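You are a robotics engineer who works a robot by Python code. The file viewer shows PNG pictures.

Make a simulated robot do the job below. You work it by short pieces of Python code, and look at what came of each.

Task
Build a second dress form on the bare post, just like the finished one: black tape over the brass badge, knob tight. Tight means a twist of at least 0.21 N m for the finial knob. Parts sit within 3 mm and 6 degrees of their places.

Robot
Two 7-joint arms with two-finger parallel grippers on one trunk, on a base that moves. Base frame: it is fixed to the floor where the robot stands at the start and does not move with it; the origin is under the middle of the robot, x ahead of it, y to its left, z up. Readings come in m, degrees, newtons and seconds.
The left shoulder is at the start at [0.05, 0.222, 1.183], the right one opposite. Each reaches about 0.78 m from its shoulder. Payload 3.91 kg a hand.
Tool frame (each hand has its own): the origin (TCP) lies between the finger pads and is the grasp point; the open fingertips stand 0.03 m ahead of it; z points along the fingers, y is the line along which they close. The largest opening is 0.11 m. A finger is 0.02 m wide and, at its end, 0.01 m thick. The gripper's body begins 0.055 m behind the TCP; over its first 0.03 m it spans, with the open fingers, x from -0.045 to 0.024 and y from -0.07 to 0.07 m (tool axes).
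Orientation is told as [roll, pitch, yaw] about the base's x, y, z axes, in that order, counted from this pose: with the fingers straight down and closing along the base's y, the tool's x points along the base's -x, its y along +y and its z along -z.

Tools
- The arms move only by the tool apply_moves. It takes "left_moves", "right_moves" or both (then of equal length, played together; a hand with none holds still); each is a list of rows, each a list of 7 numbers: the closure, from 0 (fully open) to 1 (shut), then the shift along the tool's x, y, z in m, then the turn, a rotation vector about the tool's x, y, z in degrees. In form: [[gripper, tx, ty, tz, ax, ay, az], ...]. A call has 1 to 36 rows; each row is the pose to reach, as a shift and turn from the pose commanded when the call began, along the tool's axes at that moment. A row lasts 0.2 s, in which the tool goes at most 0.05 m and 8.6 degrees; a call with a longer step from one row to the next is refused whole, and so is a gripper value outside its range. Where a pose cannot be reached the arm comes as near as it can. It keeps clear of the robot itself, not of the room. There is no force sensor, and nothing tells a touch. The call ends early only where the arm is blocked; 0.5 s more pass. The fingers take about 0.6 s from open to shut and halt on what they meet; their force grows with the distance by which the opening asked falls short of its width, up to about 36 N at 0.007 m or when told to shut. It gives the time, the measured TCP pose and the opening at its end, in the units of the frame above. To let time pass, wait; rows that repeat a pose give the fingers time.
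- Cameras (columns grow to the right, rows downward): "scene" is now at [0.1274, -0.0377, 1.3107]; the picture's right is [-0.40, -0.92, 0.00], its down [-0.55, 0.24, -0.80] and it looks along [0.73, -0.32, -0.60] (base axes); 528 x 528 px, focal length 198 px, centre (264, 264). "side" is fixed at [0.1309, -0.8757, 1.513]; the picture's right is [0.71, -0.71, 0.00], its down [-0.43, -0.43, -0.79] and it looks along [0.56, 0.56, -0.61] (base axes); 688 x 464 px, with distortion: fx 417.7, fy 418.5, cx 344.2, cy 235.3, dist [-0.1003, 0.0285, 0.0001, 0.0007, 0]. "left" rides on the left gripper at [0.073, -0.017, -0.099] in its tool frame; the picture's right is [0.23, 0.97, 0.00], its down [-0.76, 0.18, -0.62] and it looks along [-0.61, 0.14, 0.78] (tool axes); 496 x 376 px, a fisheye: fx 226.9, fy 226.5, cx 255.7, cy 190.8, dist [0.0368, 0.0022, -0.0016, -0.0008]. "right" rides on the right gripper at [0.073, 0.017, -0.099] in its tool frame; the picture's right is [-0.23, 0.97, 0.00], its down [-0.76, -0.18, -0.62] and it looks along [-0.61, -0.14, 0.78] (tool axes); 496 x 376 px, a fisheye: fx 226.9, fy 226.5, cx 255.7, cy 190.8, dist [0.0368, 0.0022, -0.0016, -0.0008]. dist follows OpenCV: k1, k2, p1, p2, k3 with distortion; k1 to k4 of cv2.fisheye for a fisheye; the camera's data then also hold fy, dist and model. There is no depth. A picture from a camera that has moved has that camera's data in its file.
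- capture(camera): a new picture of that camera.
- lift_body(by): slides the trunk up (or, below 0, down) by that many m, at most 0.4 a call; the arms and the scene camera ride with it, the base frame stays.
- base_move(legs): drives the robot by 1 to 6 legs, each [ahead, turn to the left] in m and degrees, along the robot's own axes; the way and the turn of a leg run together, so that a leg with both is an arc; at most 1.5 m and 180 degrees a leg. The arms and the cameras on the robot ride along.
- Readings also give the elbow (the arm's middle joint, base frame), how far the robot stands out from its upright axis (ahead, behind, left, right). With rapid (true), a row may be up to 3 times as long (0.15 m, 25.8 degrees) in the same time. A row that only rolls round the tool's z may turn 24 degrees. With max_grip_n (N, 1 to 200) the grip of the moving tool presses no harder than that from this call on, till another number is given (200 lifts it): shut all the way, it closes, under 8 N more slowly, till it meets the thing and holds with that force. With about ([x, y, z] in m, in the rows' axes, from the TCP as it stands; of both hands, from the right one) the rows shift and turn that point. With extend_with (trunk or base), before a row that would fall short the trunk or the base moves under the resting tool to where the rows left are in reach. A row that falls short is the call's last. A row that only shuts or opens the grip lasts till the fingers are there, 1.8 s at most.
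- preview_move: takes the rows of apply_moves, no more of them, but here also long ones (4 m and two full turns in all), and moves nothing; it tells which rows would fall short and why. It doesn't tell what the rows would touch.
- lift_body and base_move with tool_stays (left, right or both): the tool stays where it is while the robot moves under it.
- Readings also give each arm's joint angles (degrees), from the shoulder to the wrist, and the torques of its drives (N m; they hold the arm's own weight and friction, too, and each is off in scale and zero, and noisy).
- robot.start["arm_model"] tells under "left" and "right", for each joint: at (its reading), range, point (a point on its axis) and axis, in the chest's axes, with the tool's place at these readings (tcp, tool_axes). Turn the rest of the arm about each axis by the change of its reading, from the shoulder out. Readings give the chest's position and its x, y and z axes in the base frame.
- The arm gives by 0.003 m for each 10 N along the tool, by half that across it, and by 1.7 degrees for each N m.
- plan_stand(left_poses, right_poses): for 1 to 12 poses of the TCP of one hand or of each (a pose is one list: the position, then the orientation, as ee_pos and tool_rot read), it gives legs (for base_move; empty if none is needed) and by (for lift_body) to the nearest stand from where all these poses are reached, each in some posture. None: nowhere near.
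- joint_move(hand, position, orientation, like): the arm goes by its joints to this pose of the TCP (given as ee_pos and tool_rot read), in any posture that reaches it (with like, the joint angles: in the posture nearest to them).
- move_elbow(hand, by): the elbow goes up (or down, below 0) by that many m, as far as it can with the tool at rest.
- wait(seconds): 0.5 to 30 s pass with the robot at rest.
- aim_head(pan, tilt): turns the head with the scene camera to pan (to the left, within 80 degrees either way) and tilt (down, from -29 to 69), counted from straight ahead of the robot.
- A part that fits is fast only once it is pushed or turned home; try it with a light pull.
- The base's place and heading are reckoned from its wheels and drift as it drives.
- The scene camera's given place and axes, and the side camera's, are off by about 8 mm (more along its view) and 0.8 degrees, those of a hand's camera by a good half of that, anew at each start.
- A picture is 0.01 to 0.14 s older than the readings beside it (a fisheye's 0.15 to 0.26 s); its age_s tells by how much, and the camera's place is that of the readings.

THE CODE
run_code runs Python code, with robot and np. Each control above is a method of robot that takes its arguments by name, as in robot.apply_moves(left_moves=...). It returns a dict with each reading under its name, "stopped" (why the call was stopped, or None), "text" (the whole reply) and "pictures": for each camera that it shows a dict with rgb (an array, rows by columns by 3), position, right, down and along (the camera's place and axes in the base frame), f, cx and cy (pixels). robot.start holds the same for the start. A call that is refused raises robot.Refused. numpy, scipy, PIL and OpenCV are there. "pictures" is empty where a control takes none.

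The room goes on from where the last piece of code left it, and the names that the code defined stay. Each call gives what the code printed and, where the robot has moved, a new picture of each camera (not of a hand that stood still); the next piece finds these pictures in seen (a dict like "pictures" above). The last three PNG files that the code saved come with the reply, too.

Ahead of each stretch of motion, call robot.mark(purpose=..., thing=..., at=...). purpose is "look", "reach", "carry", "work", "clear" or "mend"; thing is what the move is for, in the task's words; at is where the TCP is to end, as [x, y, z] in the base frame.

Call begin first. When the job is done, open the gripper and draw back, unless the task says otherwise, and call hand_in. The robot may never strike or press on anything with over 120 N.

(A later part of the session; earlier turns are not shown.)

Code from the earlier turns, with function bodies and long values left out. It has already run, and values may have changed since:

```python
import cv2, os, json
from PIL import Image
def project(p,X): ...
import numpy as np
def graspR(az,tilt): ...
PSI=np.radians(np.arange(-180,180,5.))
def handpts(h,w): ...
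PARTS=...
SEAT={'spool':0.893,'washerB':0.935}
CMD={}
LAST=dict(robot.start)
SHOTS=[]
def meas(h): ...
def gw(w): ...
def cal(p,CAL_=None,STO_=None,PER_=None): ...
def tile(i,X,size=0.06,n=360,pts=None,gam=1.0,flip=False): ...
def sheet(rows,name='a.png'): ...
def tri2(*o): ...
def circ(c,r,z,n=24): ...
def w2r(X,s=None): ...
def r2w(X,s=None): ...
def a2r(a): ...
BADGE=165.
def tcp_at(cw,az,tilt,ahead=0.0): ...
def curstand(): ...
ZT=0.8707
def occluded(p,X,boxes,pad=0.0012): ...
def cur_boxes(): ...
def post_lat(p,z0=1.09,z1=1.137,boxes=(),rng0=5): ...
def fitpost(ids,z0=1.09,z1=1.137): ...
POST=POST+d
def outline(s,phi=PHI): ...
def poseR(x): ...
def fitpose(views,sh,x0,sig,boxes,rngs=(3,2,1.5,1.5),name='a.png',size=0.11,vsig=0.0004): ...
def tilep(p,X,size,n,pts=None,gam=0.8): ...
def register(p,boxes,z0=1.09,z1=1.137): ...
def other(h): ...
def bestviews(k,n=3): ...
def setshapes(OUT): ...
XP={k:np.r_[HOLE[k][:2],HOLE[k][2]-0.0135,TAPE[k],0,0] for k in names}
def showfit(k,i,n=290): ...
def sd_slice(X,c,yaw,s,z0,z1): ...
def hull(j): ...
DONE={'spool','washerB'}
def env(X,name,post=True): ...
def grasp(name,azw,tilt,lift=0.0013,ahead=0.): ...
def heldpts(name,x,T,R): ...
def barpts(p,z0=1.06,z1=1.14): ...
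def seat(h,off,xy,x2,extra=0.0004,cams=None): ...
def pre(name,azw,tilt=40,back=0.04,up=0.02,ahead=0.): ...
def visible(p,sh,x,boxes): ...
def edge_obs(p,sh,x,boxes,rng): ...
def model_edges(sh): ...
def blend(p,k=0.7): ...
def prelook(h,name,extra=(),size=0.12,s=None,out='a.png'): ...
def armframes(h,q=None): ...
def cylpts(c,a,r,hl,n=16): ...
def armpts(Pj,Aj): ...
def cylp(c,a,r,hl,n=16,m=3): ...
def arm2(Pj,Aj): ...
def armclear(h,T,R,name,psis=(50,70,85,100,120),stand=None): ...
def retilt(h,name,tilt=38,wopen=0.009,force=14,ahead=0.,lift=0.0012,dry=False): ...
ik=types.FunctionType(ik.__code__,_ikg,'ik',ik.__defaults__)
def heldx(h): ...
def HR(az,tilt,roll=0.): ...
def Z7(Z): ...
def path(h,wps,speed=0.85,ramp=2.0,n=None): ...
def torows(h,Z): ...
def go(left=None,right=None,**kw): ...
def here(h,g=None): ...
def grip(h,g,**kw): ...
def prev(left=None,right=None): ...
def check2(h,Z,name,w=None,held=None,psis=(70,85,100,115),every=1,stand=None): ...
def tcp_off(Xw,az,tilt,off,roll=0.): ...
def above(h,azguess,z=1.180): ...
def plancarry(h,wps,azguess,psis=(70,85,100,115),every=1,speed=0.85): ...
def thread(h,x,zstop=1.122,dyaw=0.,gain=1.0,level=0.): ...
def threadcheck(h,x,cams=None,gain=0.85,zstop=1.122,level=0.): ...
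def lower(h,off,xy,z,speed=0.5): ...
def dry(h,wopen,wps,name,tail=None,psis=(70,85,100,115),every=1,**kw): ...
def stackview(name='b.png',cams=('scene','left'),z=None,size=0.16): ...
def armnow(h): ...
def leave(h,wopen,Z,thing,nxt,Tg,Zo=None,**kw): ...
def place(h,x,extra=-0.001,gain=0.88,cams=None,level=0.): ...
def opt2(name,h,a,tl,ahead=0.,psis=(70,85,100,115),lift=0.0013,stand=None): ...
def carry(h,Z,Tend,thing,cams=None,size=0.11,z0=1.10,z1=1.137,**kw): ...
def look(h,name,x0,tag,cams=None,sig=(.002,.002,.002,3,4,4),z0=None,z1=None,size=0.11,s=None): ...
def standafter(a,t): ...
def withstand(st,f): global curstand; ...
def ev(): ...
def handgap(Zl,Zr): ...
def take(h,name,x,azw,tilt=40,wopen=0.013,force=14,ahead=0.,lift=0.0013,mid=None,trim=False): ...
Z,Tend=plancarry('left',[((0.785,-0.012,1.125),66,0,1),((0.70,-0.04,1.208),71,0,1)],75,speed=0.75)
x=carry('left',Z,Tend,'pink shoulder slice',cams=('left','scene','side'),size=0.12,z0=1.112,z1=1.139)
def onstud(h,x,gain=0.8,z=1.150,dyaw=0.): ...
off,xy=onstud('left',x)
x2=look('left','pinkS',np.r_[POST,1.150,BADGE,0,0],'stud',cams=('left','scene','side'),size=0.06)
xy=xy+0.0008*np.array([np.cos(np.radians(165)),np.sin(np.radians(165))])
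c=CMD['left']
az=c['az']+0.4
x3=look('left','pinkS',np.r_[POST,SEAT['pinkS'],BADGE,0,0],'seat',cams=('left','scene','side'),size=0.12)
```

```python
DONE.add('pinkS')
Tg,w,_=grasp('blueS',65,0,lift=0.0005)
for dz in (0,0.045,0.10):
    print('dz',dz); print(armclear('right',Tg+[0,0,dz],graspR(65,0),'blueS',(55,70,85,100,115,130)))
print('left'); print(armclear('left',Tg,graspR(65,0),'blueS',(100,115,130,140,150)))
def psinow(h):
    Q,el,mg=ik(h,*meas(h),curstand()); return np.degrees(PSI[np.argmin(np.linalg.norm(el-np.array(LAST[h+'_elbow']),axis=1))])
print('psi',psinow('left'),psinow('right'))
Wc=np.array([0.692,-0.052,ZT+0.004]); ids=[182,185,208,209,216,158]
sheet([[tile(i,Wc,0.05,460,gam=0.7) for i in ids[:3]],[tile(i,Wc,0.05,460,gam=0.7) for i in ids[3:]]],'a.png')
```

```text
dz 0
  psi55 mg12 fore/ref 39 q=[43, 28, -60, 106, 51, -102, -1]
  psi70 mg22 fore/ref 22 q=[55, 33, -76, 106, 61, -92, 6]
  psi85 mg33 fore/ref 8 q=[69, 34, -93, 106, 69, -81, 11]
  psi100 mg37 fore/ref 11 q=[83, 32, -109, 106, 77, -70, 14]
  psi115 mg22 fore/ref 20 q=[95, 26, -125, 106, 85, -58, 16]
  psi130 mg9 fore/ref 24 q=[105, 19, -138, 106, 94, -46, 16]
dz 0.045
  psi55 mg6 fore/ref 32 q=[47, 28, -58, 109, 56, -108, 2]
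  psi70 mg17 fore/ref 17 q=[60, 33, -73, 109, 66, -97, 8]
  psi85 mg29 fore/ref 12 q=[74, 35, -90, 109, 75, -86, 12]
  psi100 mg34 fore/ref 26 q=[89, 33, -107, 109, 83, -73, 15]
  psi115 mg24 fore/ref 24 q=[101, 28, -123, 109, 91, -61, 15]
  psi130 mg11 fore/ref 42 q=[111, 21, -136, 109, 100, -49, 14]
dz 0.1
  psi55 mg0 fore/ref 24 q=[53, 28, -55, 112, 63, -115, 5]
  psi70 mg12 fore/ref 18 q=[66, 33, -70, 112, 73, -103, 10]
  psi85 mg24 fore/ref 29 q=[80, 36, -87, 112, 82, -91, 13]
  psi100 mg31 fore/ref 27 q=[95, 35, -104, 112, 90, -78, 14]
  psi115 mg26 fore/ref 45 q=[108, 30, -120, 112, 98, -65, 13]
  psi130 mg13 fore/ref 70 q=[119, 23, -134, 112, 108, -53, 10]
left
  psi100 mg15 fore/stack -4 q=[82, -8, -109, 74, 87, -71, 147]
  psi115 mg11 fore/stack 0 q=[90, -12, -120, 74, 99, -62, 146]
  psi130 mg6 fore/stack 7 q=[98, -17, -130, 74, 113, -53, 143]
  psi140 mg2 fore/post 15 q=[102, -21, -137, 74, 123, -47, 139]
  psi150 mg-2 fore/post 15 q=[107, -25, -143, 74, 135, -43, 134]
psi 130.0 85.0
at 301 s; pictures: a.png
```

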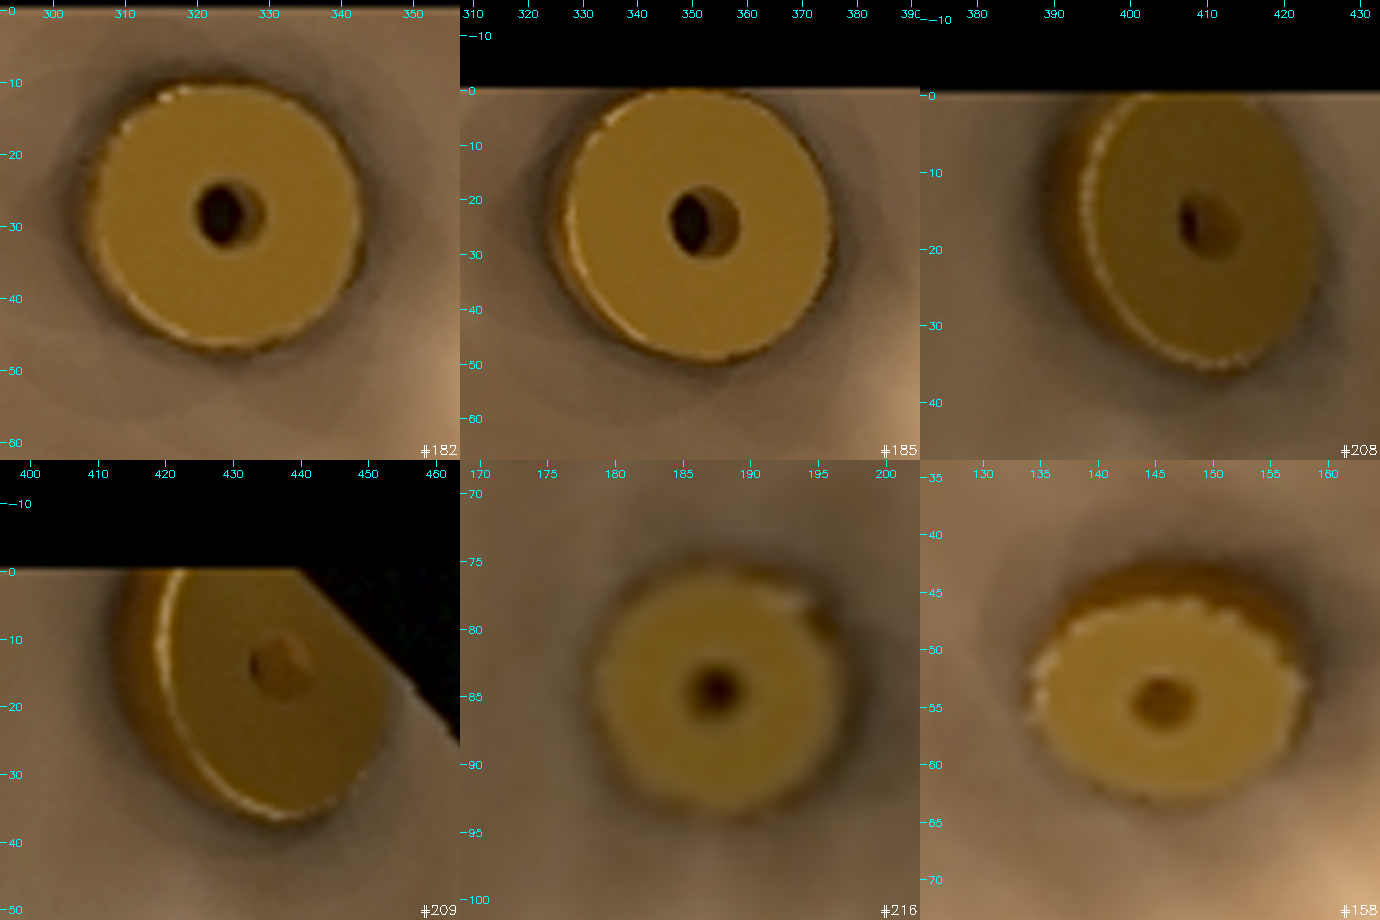

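```python
for h,a,t in (('right',65,10),('right',245,8),('left',65,12)):
    opt2('blueS',h,a,t,psis=(70,85,100,115,130),lift=0.0015,ahead=-0.002)
obs=[(182,(325.0,28.3)),(185,(352.0,24.3)),(208,(410.3,17.0)),(209,(437.2,14.3)),(216,(187.5,84.5)),(158,(145.7,54.6))]
r=tri2(*obs); print(r)
Wt=np.array(r[0])
for i in (182,185):
    p=cal(SHOTS[i]); sheet_=None
    print(i,project(p,circ(Wt,0.0145,Wt[2],8)).round(1).tolist())
```

```text
===== blueS right 65 > -105 tilt 10 w 0.0322
pick [ 0.601 -0.177  0.903] hand [('stack', 38), ('pbase', 46), ('ref', 68)]
  psi70 mg32 fore/ref 28 q=[52, 38, -73, 111, 59, -83, 4]
  psi85 mg33 fore/ref 16 q=[67, 40, -91, 111, 66, -72, 10]
  psi100 mg33 fore/ref 13 q=[83, 38, -110, 111, 72, -60, 15]
  psi115 mg20 fore/ref 24 q=[96, 32, -126, 111, 78, -48, 19]
  psi130 mg7 fore/ref 24 q=[106, 24, -140, 111, 84, -35, 22]
above [ 0.585 -0.048  1.212] hand [('post', 19), ('stack', 63), ('towel', 103)]
  psi70 mg-13 elbow/ref 77 q=[94, -2, -62, 82, 92, -128, -166]
  psi85 mg-3 elbow/ref 83 q=[103, 2, -73, 82, 103, -118, -168]
  psi100 mg0 elbow/ref 130 q=[112, 3, -85, 82, 113, -109, -171]
  psi115 mg-3 wrist/towel 171 q=[122, 3, -97, 82, 123, -100, -176]
  psi130 mg-5 wrist/towel 174 q=[131, 1, -109, 82, 133, -92, 178]
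seat [ 0.585 -0.048  1.148] hand [('stack', 2), ('post', 17), ('towel', 103)]
  psi70 mg-7 elbow/ref 52 q=[86, 0, -66, 88, 88, -123, -166]
  psi85 mg2 elbow/ref 53 q=[96, 4, -78, 88, 98, -112, -166]
  psi100 mg3 elbow/ref 99 q=[106, 5, -90, 88, 108, -102, -169]
  psi115 mg-1 wrist/post 142 q=[117, 4, -101, 88, 118, -92, -173]
  psi130 mg-7 wrist/post 142 q=[126, 1, -113, 88, 129, -84, -179]
===== blueS right 245 > 75 tilt 8 w 0.0322
pick [ 0.6   -0.18   0.902] hand [('stack', 24), ('pbase', 54), ('post', 57)]
  psi70 mg-1 fore/ref 18 q=[57, 28, -77, 101, 62, -100, -174]
  psi85 mg2 fore/ref 5 q=[70, 29, -93, 101, 72, -89, -169]
  psi100 mg5 fore/ref 11 q=[83, 27, -109, 101, 81, -77, -166]
  psi115 mg6 fore/ref 17 q=[94, 22, -123, 101, 90, -66, -165]
  psi130 mg5 fore/ref 28 q=[104, 15, -136, 101, 100, -54, -167]
above [ 0.586 -0.045  1.212] hand [('post', 19), ('stack', 63), ('towel', 196)]
  psi70 mg3 elbow/ref 39 q=[92, 8, -60, 95, 93, -112, 15]
  psi85 mg14 elbow/ref 77 q=[102, 12, -72, 95, 103, -101, 14]
  psi100 mg24 elbow/ref 139 q=[113, 14, -85, 95, 112, -90, 10]
  psi115 mg34 elbow/ref 192 q=[125, 14, -98, 95, 123, -80, 5]
  psi130 mg29 wrist/post 205 q=[135, 11, -111, 95, 134, -71, -2]
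seat [ 0.586 -0.045  1.148] hand [('stack', 2), ('post', 17), ('pbase', 174)]
  psi70 mg8 elbow/ref 30 q=[85, 10, -65, 100, 87, -107, 15]
  psi85 mg19 elbow/ref 44 q=[96, 14, -77, 100, 96, -95, 15]
  psi100 mg31 elbow/ref 105 q=[108, 15, -90, 100, 106, -84, 13]
  psi115 mg37 wrist/post 142 q=[119, 14, -103, 100, 116, -73, 8]
  psi130 mg32 wrist/post 142 q=[130, 10, -115, 100, 128, -63, 2]
===== blueS left 65 > -105 tilt 12 w 0.0322
pick [ 0.601 -0.177  0.903] hand [('stack', 40), ('pbase', 45), ('ref', 46)]
  psi70 mg11 fore/stack -5 q=[65, -12, -89, 69, 57, -97, 144]
  psi85 mg10 fore/stack -5 q=[73, -12, -99, 69, 70, -89, 148]
  psi100 mg8 fore/stack -6 q=[81, -14, -110, 69, 82, -81, 150]
  psi115 mg5 fore/stack 6 q=[89, -18, -120, 69, 94, -72, 150]
  psi130 mg0 fore/post 13 q=[97, -23, -130, 69, 107, -64, 148]
above [ 0.585 -0.048  1.212] hand [('post', 19), ('stack', 63), ('towel', 103)]
  psi70 mg6 fore/towel 60 q=[92, 20, -60, 99, 103, -109, -23]
  psi85 mg17 fore/towel 68 q=[103, 24, -74, 99, 112, -98, -26]
  psi100 mg27 fore/towel 79 q=[115, 26, -89, 99, 121, -87, -32]
  psi115 mg32 fore/towel 93 q=[128, 24, -105, 99, 131, -78, -38]
  psi130 mg20 fore/towel 110 q=[139, 20, -119, 99, 143, -70, -47]
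seat [ 0.585 -0.048  1.148] hand [('stack', 2), ('post', 17), ('towel', 103)]
  psi70 mg11 fore/towel 61 q=[84, 22, -63, 105, 96, -104, -24]
  psi85 mg22 fore/towel 65 q=[96, 26, -78, 105, 105, -92, -26]
  psi100 mg34 fore/towel 73 q=[109, 27, -93, 105, 114, -81, -30]
  psi115 mg38 fore/towel 85 q=[122, 25, -108, 105, 124, -70, -36]
  psi130 mg24 fore/towel 101 q=[133, 20, -122, 105, 137, -61, -45]
(array([ 0.6898, -0.0541,  0.8788]), [array([ 0.4, -0.3]), array([-1.1, -3.1]), array([-1.1, -0.9]), array([0.1, 1.6]), array([-0.2,  0.6]), array([-0.7,  0.3])])
182 [[321.2, 46.8], [335.5, 44.8], [343.9, 33.3], [341.6, 18.7], [329.5, 9.3], [314.5, 11.2], [305.9, 23.2], [308.9, 38.0]]
185 [[344.5, 46.3], [363.2, 44.5], [374.5, 29.8], [372.2, 10.0], [356.8, -3.7], [336.9, -2.5], [325.1, 13.3], [328.6, 33.7]]
at 301 s; pictures: none, as the robot has not moved
```

```python
Tg,w,_=grasp('blueS',65,0,lift=0.0005); g=gw(w+0.014); Tp=Tg+[-0.015,0,0.045]
Ta=np.r_[w2r([*POST,0])[:2],1.211]
ZA=path('right',[((0.52,-0.24,1.0),65,3,g),(Tp,65,0,g),(Tg,65,0,g),((0.595,-0.175,1.05),100,0,g),((0.59,-0.13,1.21),190,0,g),(Ta,255,0,g),(Ta-[0,0,0.065],258,0,g)]); prev(right=ZA)
ZB=path('right',[((0.52,-0.24,1.0),150,3,g),(Tp,245,0,g),(Tg,245,0,g),((0.595,-0.175,1.05),220,0,g),((0.59,-0.13,1.21),130,0,g),(Ta,75,0,g),(Ta-[0,0,0.065],75,0,g)]); prev(right=ZB)
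print({k:v for k,v in LAST.items() if 'allow' in k})
```

```text
37 rows: right hand would fall short: row 13, 14, 15, 16, 17, 18, 19, 20, 21, 22, 23, 24, 25, 26, 27, 28, 29, 30, 31, 32, 33, 34, 35, 36 (row 13: the arm would meet the other arm; short by 0.009 m and 3.0 degrees; no clear posture reaches the last pose from here; it does with the base 0.1 m ahead and 0.0 to the left; it does with the tool turned by [25.0, 16.0, 0.0] degrees about the base axes; with extend_with the robot looks for a place from which the rows are in reach)
54 rows: right hand would fall short: row 21, 22, 23, 24, 25, 26, 27, 28, 29, 30, 31, 32, 33, 34, 35, 36 (row 21: the arm would meet the other arm; short by 0.006 m and 1.0 degrees; no clear posture reaches the last pose from here; it does with the base 0.1 m ahead and 0.0 to the left; it does with the tool turned by [26.0, 15.0, 0.0] degrees about the base axes; with extend_with the robot looks for a place from which the rows are in reach)
{"left joints allow a turn about the tool's z of": [330.0, -50.0], "right joints allow a turn about the tool's z of": [180.0, -160.0]}
at 301 s; pictures: scene, side
```

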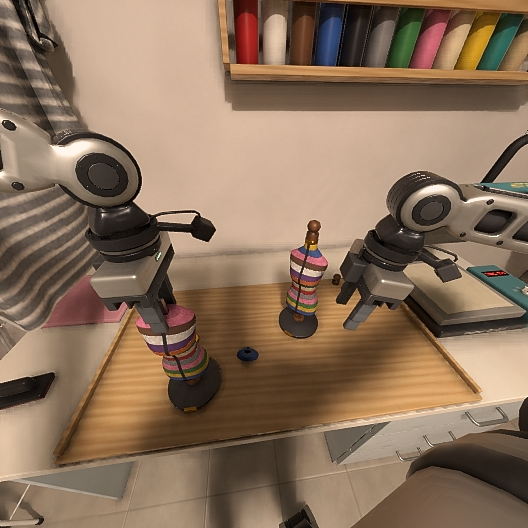

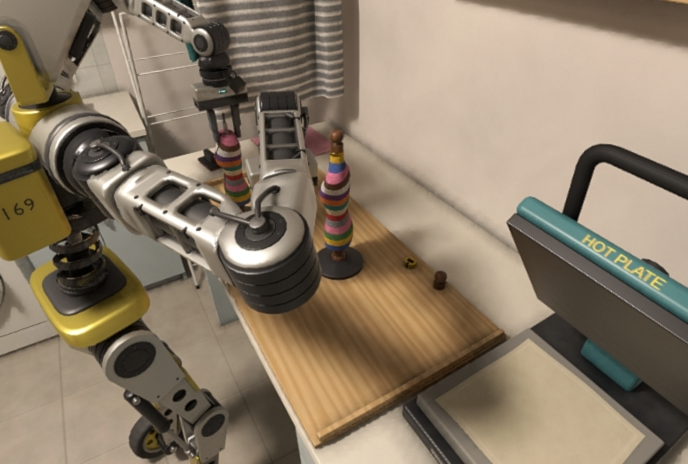

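```python
PARTS['washerS']=(0.6898,-0.0541,None,0.030,0.030,0.008)
def opt3(name,h,xy,a,tl,w,psis=(85,100,115,130),lift=0.001):
    T=tcp_at([xy[0],xy[1],ZT+lift],a2r(a),tl); R=graspR(a2r(a),tl)
    X=np.vstack(handpts(h,w))@R.T+T; d={k:v.min() for k,v in env(r2w(X),name).items()}; ks=sorted(d,key=d.get)[:3]
    print('==',name,h,a,tl,T.round(3),'hand',[(k,int(d[k]*1000)) for k in ks]); print(armclear(h,T,R,name,psis))
for h,a,t in (('left',75,0),('left',-105,0),('left',-105,12),('left',-120,20),('right',75,0),('right',105,12)):
    opt3('washerS',h,(0.6898,-0.0541),a,t,0.044)
```

```text
== washerS left 75 0 [ 0.692 -0.053  0.902] hand [('stack', 11), ('pbase', 13), ('post', 41)]
  psi85 mg33 fore/stack 16 q=[73, 10, -92, 71, 76, -80, 135]
  psi100 mg31 fore/stack 17 q=[82, 9, -106, 71, 88, -71, 136]
  psi115 mg27 fore/stack 16 q=[90, 6, -120, 71, 101, -62, 135]
  psi130 mg14 fore/stack 14 q=[97, 1, -132, 71, 114, -54, 132]
== washerS left -105 0 [ 0.692 -0.053  0.902] hand [('stack', 11), ('pbase', 13), ('post', 41)]
  psi85 mg33 fore/stack 16 q=[73, 10, -92, 71, 76, -80, -45]
  psi100 mg31 fore/stack 17 q=[82, 9, -106, 71, 88, -71, -44]
  psi115 mg27 fore/stack 16 q=[90, 6, -120, 71, 101, -62, -45]
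  psi130 mg14 fore/stack 14 q=[97, 1, -132, 71, 114, -54, -48]
== washerS left -105 12 [ 0.692 -0.053  0.902] hand [('stack', 12), ('pbase', 14), ('post', 41)]
  psi85 mg38 fore/towel 35 q=[73, 16, -91, 72, 85, -72, -52]
  psi100 mg37 fore/towel 30 q=[82, 14, -106, 72, 98, -63, -52]
  psi115 mg27 fore/towel 32 q=[90, 11, -120, 72, 111, -54, -55]
  psi130 mg13 fore/stack 34 q=[97, 6, -133, 72, 127, -46, -60]
== washerS left -120 20 [ 0.692 -0.052  0.903] hand [('pbase', 13), ('stack', 19), ('post', 52)]
  psi85 mg37 fore/towel 21 q=[72, 15, -90, 65, 96, -73, -76]
  psi100 mg36 fore/towel 19 q=[80, 14, -105, 65, 109, -65, -78]
  psi115 mg27 fore/towel 20 q=[88, 11, -120, 65, 124, -57, -82]
  psi130 mg13 fore/towel 28 q=[94, 6, -133, 65, 141, -51, -89]
== washerS right 75 0 [ 0.692 -0.053  0.902] hand [('stack', 11), ('pbase', 13), ('post', 41)]
  psi85 mg27 elbow/ref 34 q=[74, 4, -93, 65, 77, -79, -11]
  psi100 mg26 wrist/stack 35 q=[82, 3, -106, 65, 89, -71, -9]
  psi115 mg22 wrist/stack 35 q=[89, 0, -119, 65, 102, -63, -10]
  psi130 mg15 wrist/stack 34 q=[95, -5, -132, 65, 116, -55, -14]
== washerS right 105 12 [ 0.692 -0.054  0.902] hand [('stack', 14), ('pbase', 14), ('post', 43)]
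  psi85 mg33 fore/ref 14 q=[73, 10, -92, 68, 85, -71, -46]
  psi100 mg32 fore/ref 22 q=[81, 9, -106, 68, 97, -62, -46]
  psi115 mg27 elbow/ref 26 q=[89, 6, -120, 68, 111, -54, -48]
  psi130 mg14 elbow/ref 45 q=[96, 1, -133, 68, 127, -46, -54]
at 301 s; pictures: none, as the robot has not moved
```

```python
def minclear(h,T,R,w,name,psis=(85,100,115,130)):
    X=np.vstack(handpts(h,w))@R.T+T; d={k:v.min() for k,v in env(r2w(X),name).items()}; r=ik(h,T,R,curstand())
    if r is None: return -1,'unreach',0
    Q,el,mg=r; m=99
    for ps in psis:
        i=np.argmin(abs(np.degrees(PSI)-ps)); Pj,Aj,_,_=armframes(h,Q[0,i]); e=env(r2w(np.vstack(list(arm2(Pj,Aj).values()))),name); m=min(m,mg[0,i])
        for kk in ('post','ref','towel','stack'): d['arm/'+kk]=min(d.get('arm/'+kk,9),e[kk].min())
    k=min(d,key=d.get); return d[k],k,m
for tl in (0,10,18):
    row=[]
    for a in (-90,-105,-120,-135,-150,-165,-195):
        R=graspR(a,tl); T=tcp_at([0.6898,-0.0541,ZT+0.001],a,tl)
        res=[minclear('left',T-dz*R[:,2],R,0.044,'washerS') for dz in (0,0.05,0.10,0.16)]; b=min(res); row.append('%d:%s %d m%d'%(a,b[1],b[0]*1000,min(r[2] for r in res)))
    print(tl,' | '.join(row))
```

```text
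0 -90:stack 12 m14 | -105:stack 11 m14 | -120:stack 8 m14 | -135:stack 13 m14 | -150:stack 13 m14 | -165:arm/stack 14 m14 | -195:arm/stack 14 m14
10 -90:stack 12 m13 | -105:stack 12 m13 | -120:stack 13 m14 | -135:pbase 17 m14 | -150:pbase 22 m14 | -165:pbase 29 m14 | -195:arm/stack 23 m13
18 -90:arm/towel 6 m13 | -105:arm/towel -2 m13 | -120:arm/towel -2 m13 | -135:arm/towel 0 m14 | -150:pbase 19 m14 | -165:pbase 26 m11 | -195:unreach -1000 m0
at 301 s; pictures: none, as the robot has not moved
```

```python
c=CMD['left']; wo=0.056; g0=c['g']; CMD['left']['g']=gw(wo)
Zl=path('left',[(c['T']+[0,0.001,0.035],c['az']+1,0,gw(wo)),((0.578,-0.025,1.208),100,2,gw(0.06)),((0.555,0.06,1.215),195,14,gw(0.08)),((0.56,0.10,1.21),280,38,gw(0.10))],speed=0.92,ramp=2.5); CMD['left']['g']=g0
check2('left',Zl,'blueS',every=2,psis=(85,100,115,130))
a=XP['blueS'][3]+270; Tg,w,_=grasp('blueS',a,0,lift=0.0005); g=gw(w+0.016); Tp=Tg+[-0.018,-0.004,0.045]
Zr=path('right',[((0.505,-0.25,1.03),92,4,g),((0.525,-0.195,0.985),150,0,g),((0.562,-0.186,0.96),210,0,g),(Tp,a2r(a),0,g)],ramp=2.5,n=len(Zl))
check2('right',np.vstack([Zr,np.r_[Tg,a2r(a),0,g,0]]),'blueS',psis=(70,85,100,115)); handgap(Zl,Zr); prev(left=Zl,right=np.vstack([Zr,np.r_[Tg,a2r(a),0,g,0]]))
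```

```text
0 [ 0.584 -0.047  1.143]   75  0 stack 6 post 23 tab 241 | q4 103 q6 -79 q7 151 mg [12 16 20 27] arm [ 68  78  94 116]
 2 [ 0.582 -0.039  1.193]   84  0 post 22 stack 45 tab 292 | q4 100 q6 -86 q7 157 mg [ 5  9 15 22] arm [ 72  85 103 125]
 4 [ 0.578 -0.025  1.208]   99  1 post 29 stack 60 tab 306 | q4 100 q6 -89 q7 171 mg [-6 -6  0  8] arm [ 75  89 107 128]
 6 [ 0.574 -0.011  1.21 ]  114  3 post 38 stack 62 tab 309 | q4 101 q6 -90 q7 -173 mg [ 3  4 -2 -7] arm [ 76  90 107 126]
 8 [0.569 0.004 1.212]  130  5 post 43 stack 67 tab 310 | q4 102 q6 -92 q7 -159 mg [ 2 13 12  4] arm [ 76  89 105 123]
10 [0.564 0.019 1.213]  145  6 post 47 stack 70 tab 311 | q4 103 q6 -93 q7 -146 mg [ 1 12 22 17] arm [ 75  86 101 117]
12 [0.56  0.034 1.214]  161  8 post 49 stack 71 tab 312 | q4 103 q6 -93 q7 -133 mg [ 2 12 22 24] arm [ 71  82  94 107]
14 [0.557 0.047 1.215]  176 10 post 52 stack 71 tab 312 | q4 103 q6 -93 q7 -121 mg [ 3 13 22 21] arm [66 74 84 94]
16 [0.555 0.058 1.215]  191 13 towel 47 post 58 tab 312 | q4 104 q6 -91 q7 -110 mg [ 5 15 23 17] arm [58 65 71 79]
18 [0.555 0.067 1.215]  207 16 towel 11 post 65 tab 312 | q4 104 q6 -89 q7 -99 mg [ 8 17 23 14] arm [49 52 56 57]
20 [0.555 0.076 1.215]  222 19 towel 8 post 71 tab 312 | q4 105 q6 -85 q7 -89 mg [12 21 20  9] arm [34 35 35 35]
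22 [0.556 0.084 1.214]  237 23 towel 21 stack 83 tab 311 | q4 107 q6 -80 q7 -79 mg [18 26 17  3] arm [24 23 22 22]
24 [0.556 0.09  1.213]  252 28 towel 29 stack 91 tab 311 | q4 110 q6 -73 q7 -70 mg [26 24 13 -4] arm [30 31 34 41]
26 [0.558 0.096 1.212]  266 33 towel 42 stack 103 tab 310 | q4 115 q6 -64 q7 -61 mg [ 29  24   4 -11] arm [54 57 62 70]
28 [0.56 0.1  1.21]  278 37 towel 53 stack 114 tab 309 | q4 119 q6 -55 q7 -54 mg [ 24  19  -4 -18] arm [78 81 87 96]
29 [0.56 0.1  1.21]  280 37 towel 53 stack 115 tab 309 | q4 120 q6 -54 q7 -53 mg [ 23  18  -5 -19] arm [82 84 90 99]
 0 [ 0.505 -0.349  1.091]   66  9 ref 55 stack 232 tab 189 | q4 139 q6 -74 q7 -13 mg [  4   4 -21 -31] arm [118 119 119 121]
 1 [ 0.505 -0.33   1.08 ]   70  8 ref 55 stack 214 tab 178 | q4 140 q6 -74 q7 -11 mg [  4   4  -1 -21] arm [107 107 107 107]
 2 [ 0.505 -0.301  1.062]   76  6 ref 54 stack 183 tab 160 | q4 140 q6 -74 q7 -8 mg [ 3  3  3 -4] arm [99 99 99 99]
 3 [ 0.505 -0.275  1.046]   82  5 ref 58 stack 152 tab 144 | q4 140 q6 -75 q7 -7 mg [4 4 4 4] arm [102 102 102 102]
 4 [ 0.505 -0.255  1.034]   89  4 ref 67 stack 128 tab 132 | q4 139 q6 -75 q7 -8 mg [5 5 5 5] arm [ 99 103 103 105]
 5 [ 0.505 -0.244  1.025]   95  3 ref 78 stack 114 tab 124 | q4 138 q6 -75 q7 -11 mg [6 6 6 6] arm [ 91 101 100 103]
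 6 [ 0.506 -0.234  1.018]  102  2 ref 90 stack 102 tab 117 | q4 137 q6 -75 q7 -16 mg [7 7 7 7] arm [85 95 95 99]
 7 [ 0.508 -0.226  1.012]  108  2 ref 81 stack 92 tab 111 | q4 136 q6 -76 q7 -20 mg [8 8 8 8] arm [80 88 91 95]
 8 [ 0.51  -0.218  1.007]  115  1 ref 72 stack 84 tab 105 | q4 134 q6 -76 q7 -25 mg [9 9 9 9] arm [75 82 86 90]
 9 [ 0.512 -0.212  1.002]  121  1 ref 64 stack 74 tab 100 | q4 133 q6 -76 q7 -31 mg [10 10 10 10] arm [71 75 81 85]
10 [ 0.515 -0.206  0.997]  128  0 ref 58 stack 66 tab 96 | q4 132 q6 -76 q7 -37 mg [11 12 12 12] arm [67 70 77 81]
11 [ 0.518 -0.202  0.993]  134  0 ref 56 stack 60 tab 92 | q4 131 q6 -76 q7 -43 mg [11 13 13 13] arm [64 66 73 78]
12 [ 0.521 -0.198  0.99 ]  141  0 stack 56 ref 56 tab 88 | q4 130 q6 -76 q7 -49 mg [12 14 14 14] arm [61 62 70 74]
13 [ 0.524 -0.196  0.986]  148  0 stack 54 ref 54 tab 85 | q4 129 q6 -76 q7 -56 mg [12 15 15 15] arm [58 59 67 71]
14 [ 0.527 -0.194  0.983]  154  0 stack 53 ref 55 tab 81 | q4 128 q6 -76 q7 -63 mg [12 16 16 16] arm [56 56 65 68]
15 [ 0.531 -0.192  0.979]  161  0 stack 51 ref 59 tab 78 | q4 127 q6 -75 q7 -70 mg [13 16 16 16] arm [54 53 63 65]
16 [ 0.534 -0.191  0.976]  167  0 stack 48 ref 66 tab 75 | q4 126 q6 -75 q7 -77 mg [13 18 18 18] arm [52 50 61 62]
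17 [ 0.539 -0.19   0.974]  174  0 stack 44 ref 75 tab 72 | q4 125 q6 -75 q7 -84 mg [13 19 19 19] arm [50 48 58 59]
18 [ 0.543 -0.189  0.971]  180  0 stack 41 post 77 tab 70 | q4 124 q6 -75 q7 -91 mg [14 20 20 20] arm [47 45 56 56]
19 [ 0.547 -0.189  0.969]  187  0 stack 39 post 75 tab 67 | q4 123 q6 -75 q7 -99 mg [14 21 21 21] arm [45 42 54 53]
20 [ 0.552 -0.188  0.966]  194  0 stack 38 post 74 tab 65 | q4 122 q6 -74 q7 -106 mg [14 22 22 22] arm [42 40 51 50]
21 [ 0.556 -0.187  0.964]  200  0 stack 38 pbase 71 tab 62 | q4 120 q6 -74 q7 -113 mg [15 23 23 23] arm [40 37 49 47]
22 [ 0.56  -0.186  0.961]  207  0 stack 40 pbase 70 tab 60 | q4 119 q6 -74 q7 -120 mg [15 24 24 23] arm [38 35 47 44]
23 [ 0.564 -0.186  0.959]  213  0 stack 42 pbase 68 tab 57 | q4 118 q6 -74 q7 -128 mg [16 25 25 23] arm [36 32 44 42]
24 [ 0.568 -0.185  0.956]  220  0 stack 44 pbase 67 tab 55 | q4 117 q6 -74 q7 -135 mg [16 26 26 23] arm [34 30 42 40]
25 [ 0.572 -0.184  0.953]  226  0 stack 48 pbase 66 tab 52 | q4 116 q6 -73 q7 -142 mg [16 27 27 23] arm [32 27 40 37]
26 [ 0.576 -0.183  0.951]  233  0 stack 49 pbase 66 tab 50 | q4 115 q6 -73 q7 -149 mg [15 20 22 23] arm [30 25 38 35]
27 [ 0.58  -0.183  0.948]  239  0 stack 47 pbase 66 tab 47 | q4 114 q6 -73 q7 -156 mg [ 8 12 15 16] arm [28 23 36 33]
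28 [ 0.582 -0.182  0.947]  243  0 stack 42 post 66 tab 46 | q4 113 q6 -73 q7 -161 mg [ 4  8 11 12] arm [27 22 35 32]
29 [ 0.583 -0.182  0.946]  245  0 stack 41 post 64 tab 45 | q4 113 q6 -73 q7 -162 mg [ 2  7  9 11] arm [27 21 35 32]
30 [ 0.601 -0.178  0.901]  245  0 stack 41 pbase 51 tab 0 | q4 105 q6 -69 q7 -165 mg [-2  3  6  8] arm [23  8 11 21]
hand to hand [182, 163, 151, 144, 145, 149, 143, 136, 131, 127, 128, 130, 131, 136, 140, 146, 150, 152, 156, 160, 163, 167, 173, 181, 190, 200, 207, 207, 208, 208]
31 rows: left hand would fall short: row 11, 12, 13, 14, 15, 16, 17, 18, 19, 20, 21, 22, 23, 24, 25, 26, 27, 28, 29, 30, 31 (row 11: joint 3, 5, 7 at its end (1 is at the shoulder); short by 0.007 m and 9.0 degrees; another posture of the arm reaches the last pose; with extend_with the robot looks for a place from which the rows are in reach)
at 301 s; pictures: scene, side
```

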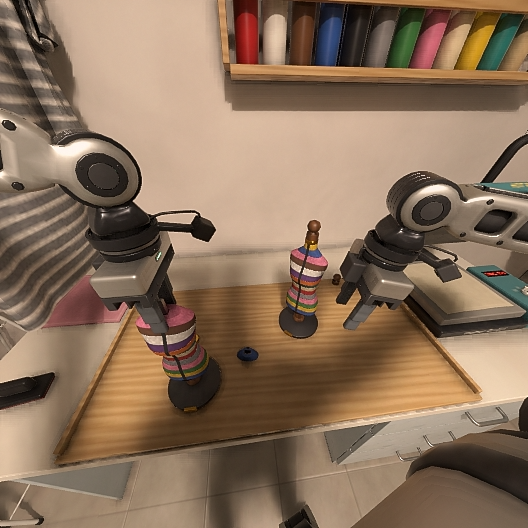

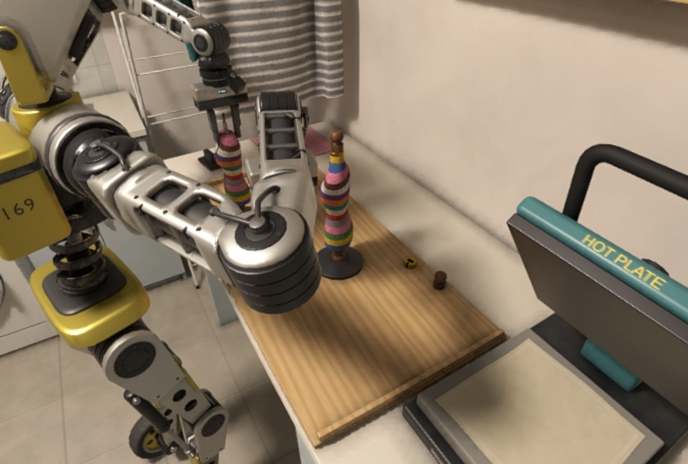

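```python
CMD['left']['g']=gw(wo)
Zl=path('left',[(c['T']+[0,0.001,0.035],c['az']-1,0,gw(wo)),((0.58,-0.028,1.208),55,2,gw(0.06)),((0.567,0.055,1.215),-15,18,gw(0.08)),((0.56,0.10,1.21),-80,38,gw(0.10))],speed=0.85,ramp=2.5); CMD['left']['g']=g0
check2('left',Zl,'blueS',every=2,psis=(85,100,115,130))
Zr=path('right',[((0.505,-0.25,1.03),92,4,g),((0.525,-0.195,0.985),150,0,g),((0.562,-0.186,0.96),210,0,g),(Tp,a2r(a),0,g)],ramp=2.5,speed=0.92)
handgap(Zl,Zr); prev(left=Zl,right=np.vstack([Zr,np.r_[Tg,a2r(a),0,g,0]]))
```

```text
0 [ 0.584 -0.047  1.142]   75  0 stack 6 post 23 tab 241 | q4 103 q6 -79 q7 151 mg [12 16 21 27] arm [ 68  78  94 116]
 2 [ 0.583 -0.04   1.193]   68  0 post 21 stack 45 tab 291 | q4 100 q6 -85 q7 141 mg [ 8 19 29 32] arm [ 72  85 103 125]
 4 [ 0.58  -0.027  1.208]   54  2 post 17 stack 60 tab 307 | q4 101 q6 -88 q7 127 mg [ 5 16 27 31] arm [ 75  89 108 129]
 6 [ 0.577 -0.011  1.211]   40  4 post 15 stack 62 tab 309 | q4 104 q6 -88 q7 113 mg [ 4 15 26 30] arm [ 79  94 111 132]
 8 [0.574 0.006 1.213]   26  7 post 18 stack 64 tab 311 | q4 108 q6 -87 q7 100 mg [ 4 16 27 27] arm [ 86 101 118 136]
10 [0.572 0.024 1.214]   12 10 post 28 stack 65 tab 312 | q4 113 q6 -85 q7 86 mg [ 5 18 29 24] arm [ 96 110 126 141]
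12 [0.569 0.041 1.215]    0 14 post 41 stack 67 tab 312 | q4 118 q6 -81 q7 72 mg [ 9 22 25 19] arm [109 121 134 145]
14 [0.567 0.054 1.215]  -14 17 post 51 stack 73 tab 312 | q4 123 q6 -74 q7 57 mg [15 21 21 14] arm [121 131 139 140]
16 [0.565 0.066 1.215]  -27 21 post 64 stack 80 tab 312 | q4 126 q6 -67 q7 39 mg [18 18 18  8] arm [129 131 132 132]
18 [0.564 0.076 1.214]  -41 25 post 80 towel 81 tab 312 | q4 127 q6 -59 q7 18 mg [16 16 15  1] arm [122 122 121 119]
20 [0.562 0.086 1.213]  -54 29 towel 74 post 98 tab 311 | q4 127 q6 -53 q7 -5 mg [17 17  7 -9] arm [109 107 107 108]
22 [0.561 0.094 1.212]  -68 33 towel 63 post 115 tab 310 | q4 124 q6 -51 q7 -31 mg [ 19  19  -2 -15] arm [ 94  94  98 105]
24 [0.56  0.099 1.21 ]  -78 37 towel 54 stack 116 tab 309 | q4 121 q6 -53 q7 -50 mg [ 23  18  -5 -18] arm [ 83  86  91 100]
25 [0.56 0.1  1.21]  -79 38 towel 53 stack 115 tab 309 | q4 120 q6 -54 q7 -53 mg [ 23  18  -5 -19] arm [82 84 90 99]
hand to hand [181, 157, 134, 121, 117, 116, 117, 122, 124, 124, 127, 133, 138, 144, 147, 149, 153, 157, 161, 166, 173, 181, 191, 202, 208, 208]
27 rows: every row is in reach
at 301 s; pictures: scene, side
```

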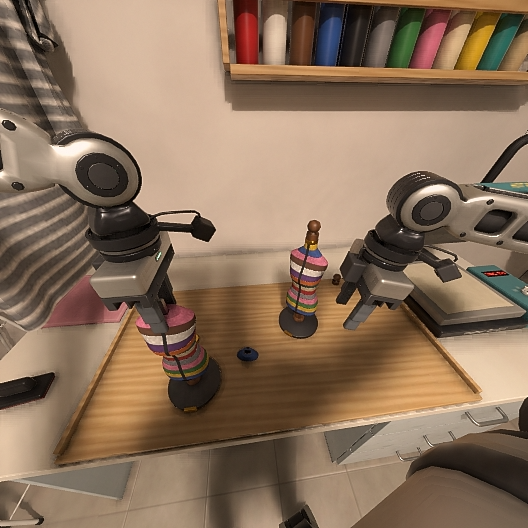

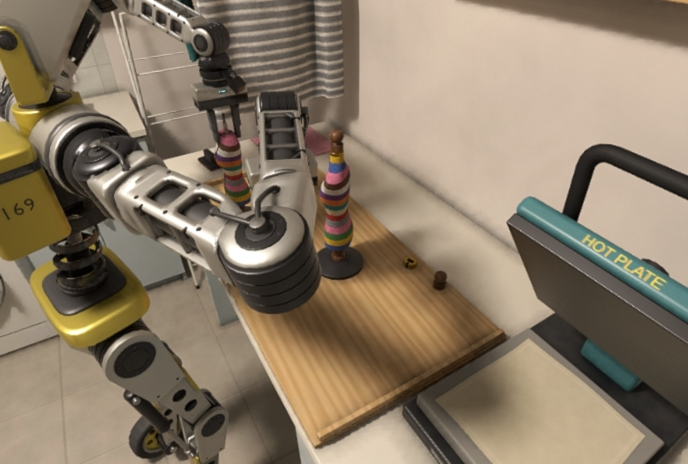

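```python
leave('left',wo,Zl,'pink shoulder slice','small blue slice',Tg,Zo=Zr)
x,s=prelook('right','blueS',size=0.09); print(x,XP['blueS']); armnow('right'); print('psi',psinow('right'))
s=stackview(size=0.2)
Image.fromarray(cv2.resize(s['left']['rgb'][::-1,::-1],None,fx=2.5,fy=2.5,interpolation=cv2.INTER_CUBIC)).save('c.png')
```

```text
left at [ 0.5828 -0.0464  1.1347] az,tilt [75.3 -0. ] err mm [-0.9  0.8  1.1] rot [-0.05 -0.19 -0.03] w 0.0558 q [132.3, 14.3, -120.1, 104.8, 128.2, -67.3, 144.4] elbow [0.4722, 0.1995, 1.4231] chest [0.2087, -0.0873, 1.2336]
left at [0.5582 0.0998 1.2121] az,tilt [-80.   38.3] err mm [-1.8 -0.2  2.1] rot [-0.3  -0.05 -0.  ] w 0.1 q [117.4, 71.3, -94.8, 120.7, 128.3, -70.5, -31.9] elbow [0.3434, 0.4157, 1.287] chest [0.2085, -0.0883, 1.2354]
right at [ 0.5813 -0.1806  0.9456] az,tilt [-114.7    0.2] err mm [-1.4  1.7 -0.6] rot [-0.06  0.36  0.1 ] w 0.0478 q [89.5, 34.0, -109.5, 113.5, 81.8, -72.2, -162.5] elbow [0.531, -0.4493, 1.2247] chest [0.2085, -0.0883, 1.2354]
right #219 TCP by camera data - cmd mm [-1.3  2.6 -0.4] [0.03 0.3  0.13]
fit-x0: mm [-1.4  0.2  0.1] deg [ 0. -0.  0.] sd [0.7 0.7 0.3] [0.5 0.2 0.2] [(219, 81, 0.24)]
[  0.598   -0.1791   0.8709 -24.7977  -0.0374   0.0138] [  0.5994  -0.1793   0.8708 -24.8426   0.       0.    ]
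{'wrist': {'post': 98, 'ref': 111}, 'fore': {'post': 140, 'ref': 34}, 'elbow': {'post': 358, 'ref': 98}, 'upper': {'post': 339, 'ref': 118}}
psi 100.0
left #221 TCP by camera data - cmd mm [0.5 1.  1.4] [-0.32  0.05  0.03]
at 307 s; pictures: scene, right, left, side, a.png, b.png, c.png
```

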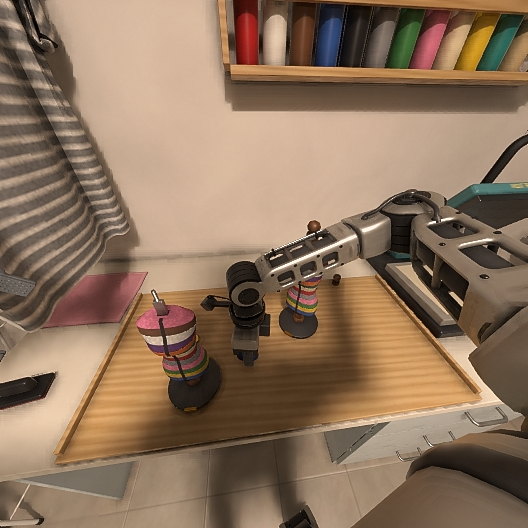

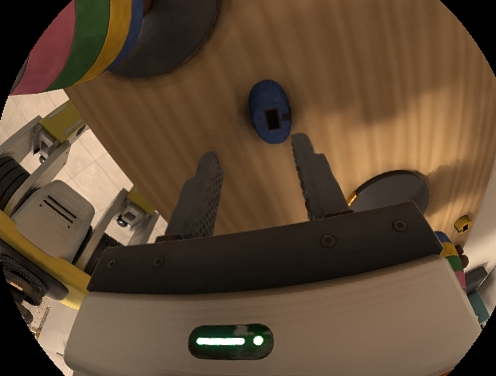

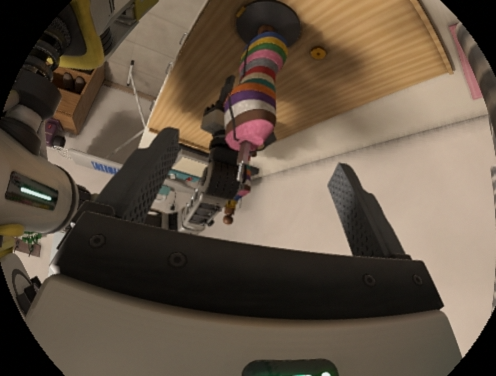

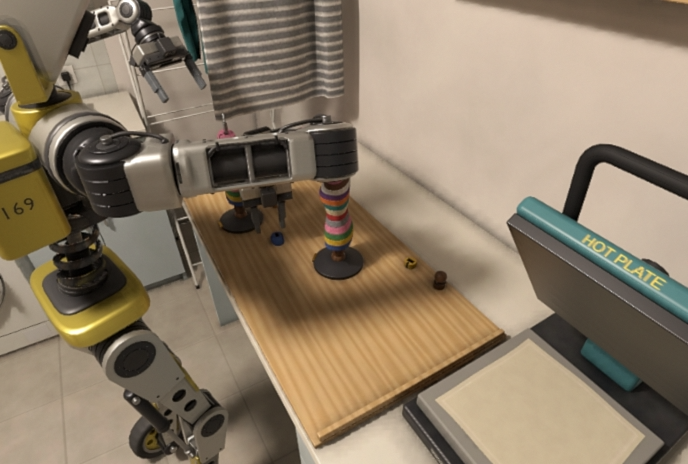

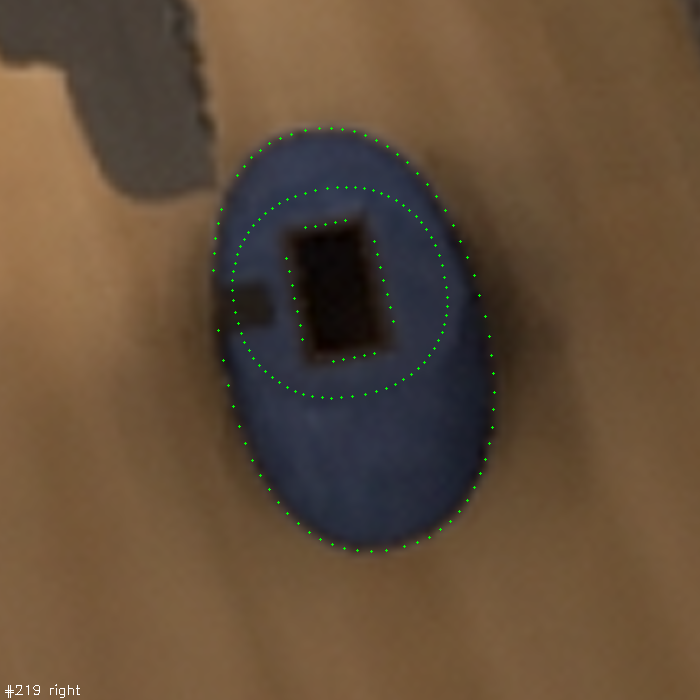

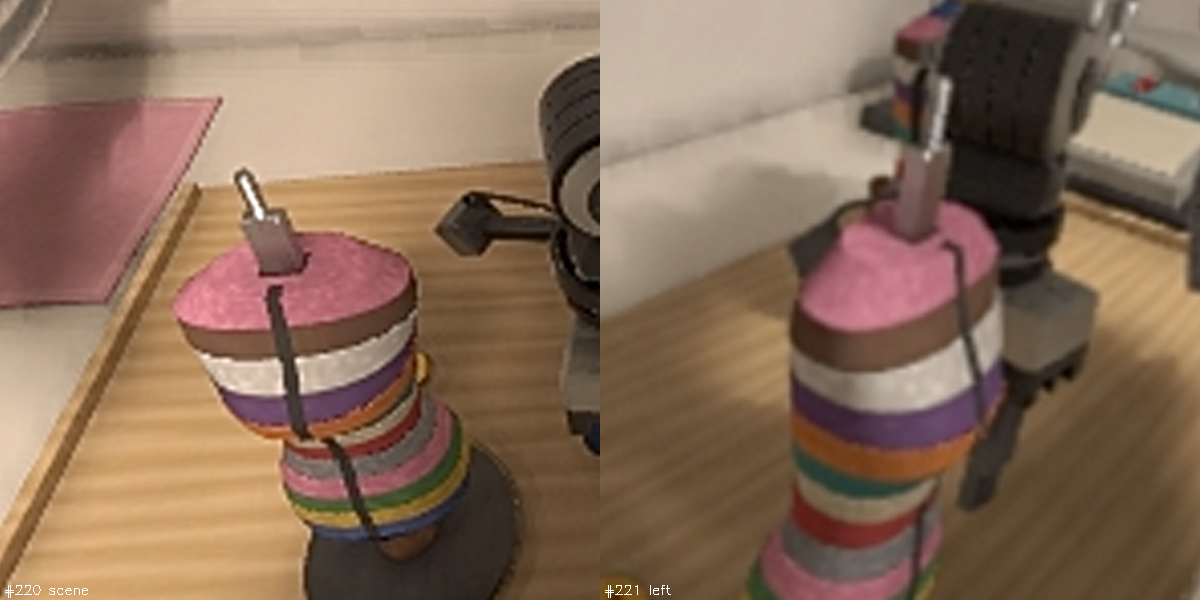

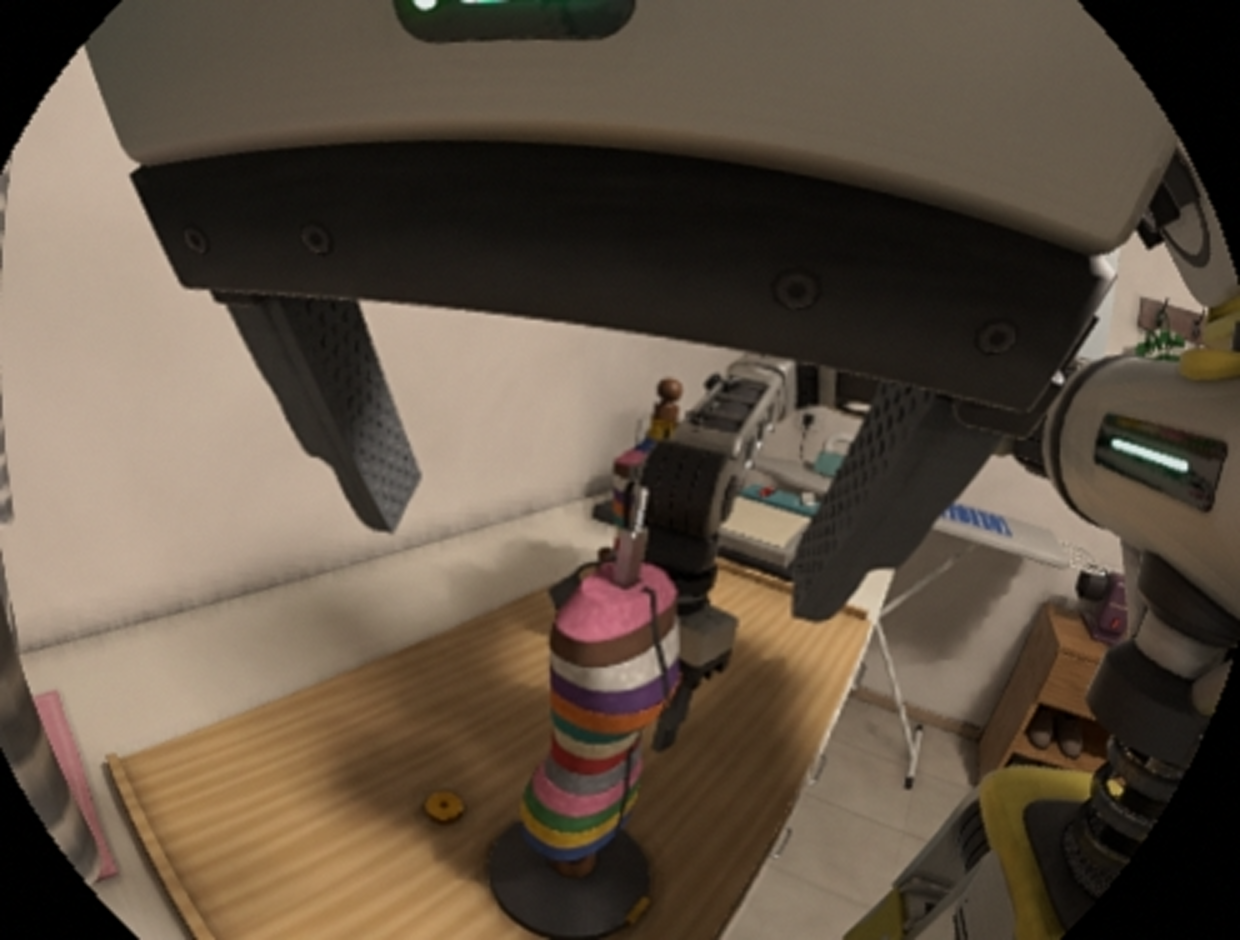

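```python
from PIL import Image
for cam in ['scene','left','right']:
    r=robot.capture(camera=cam); Image.fromarray(r['pictures'][cam]['rgb']).resize((int(r['pictures'][cam]['rgb'].shape[1]*1.8),int(r['pictures'][cam]['rgb'].shape[0]*1.8)),Image.LANCZOS).save(f'v_{cam}.png')
print(r['text'])
```

```text
taken
at 307 s; pictures: v_scene.png, v_left.png, v_right.png
```

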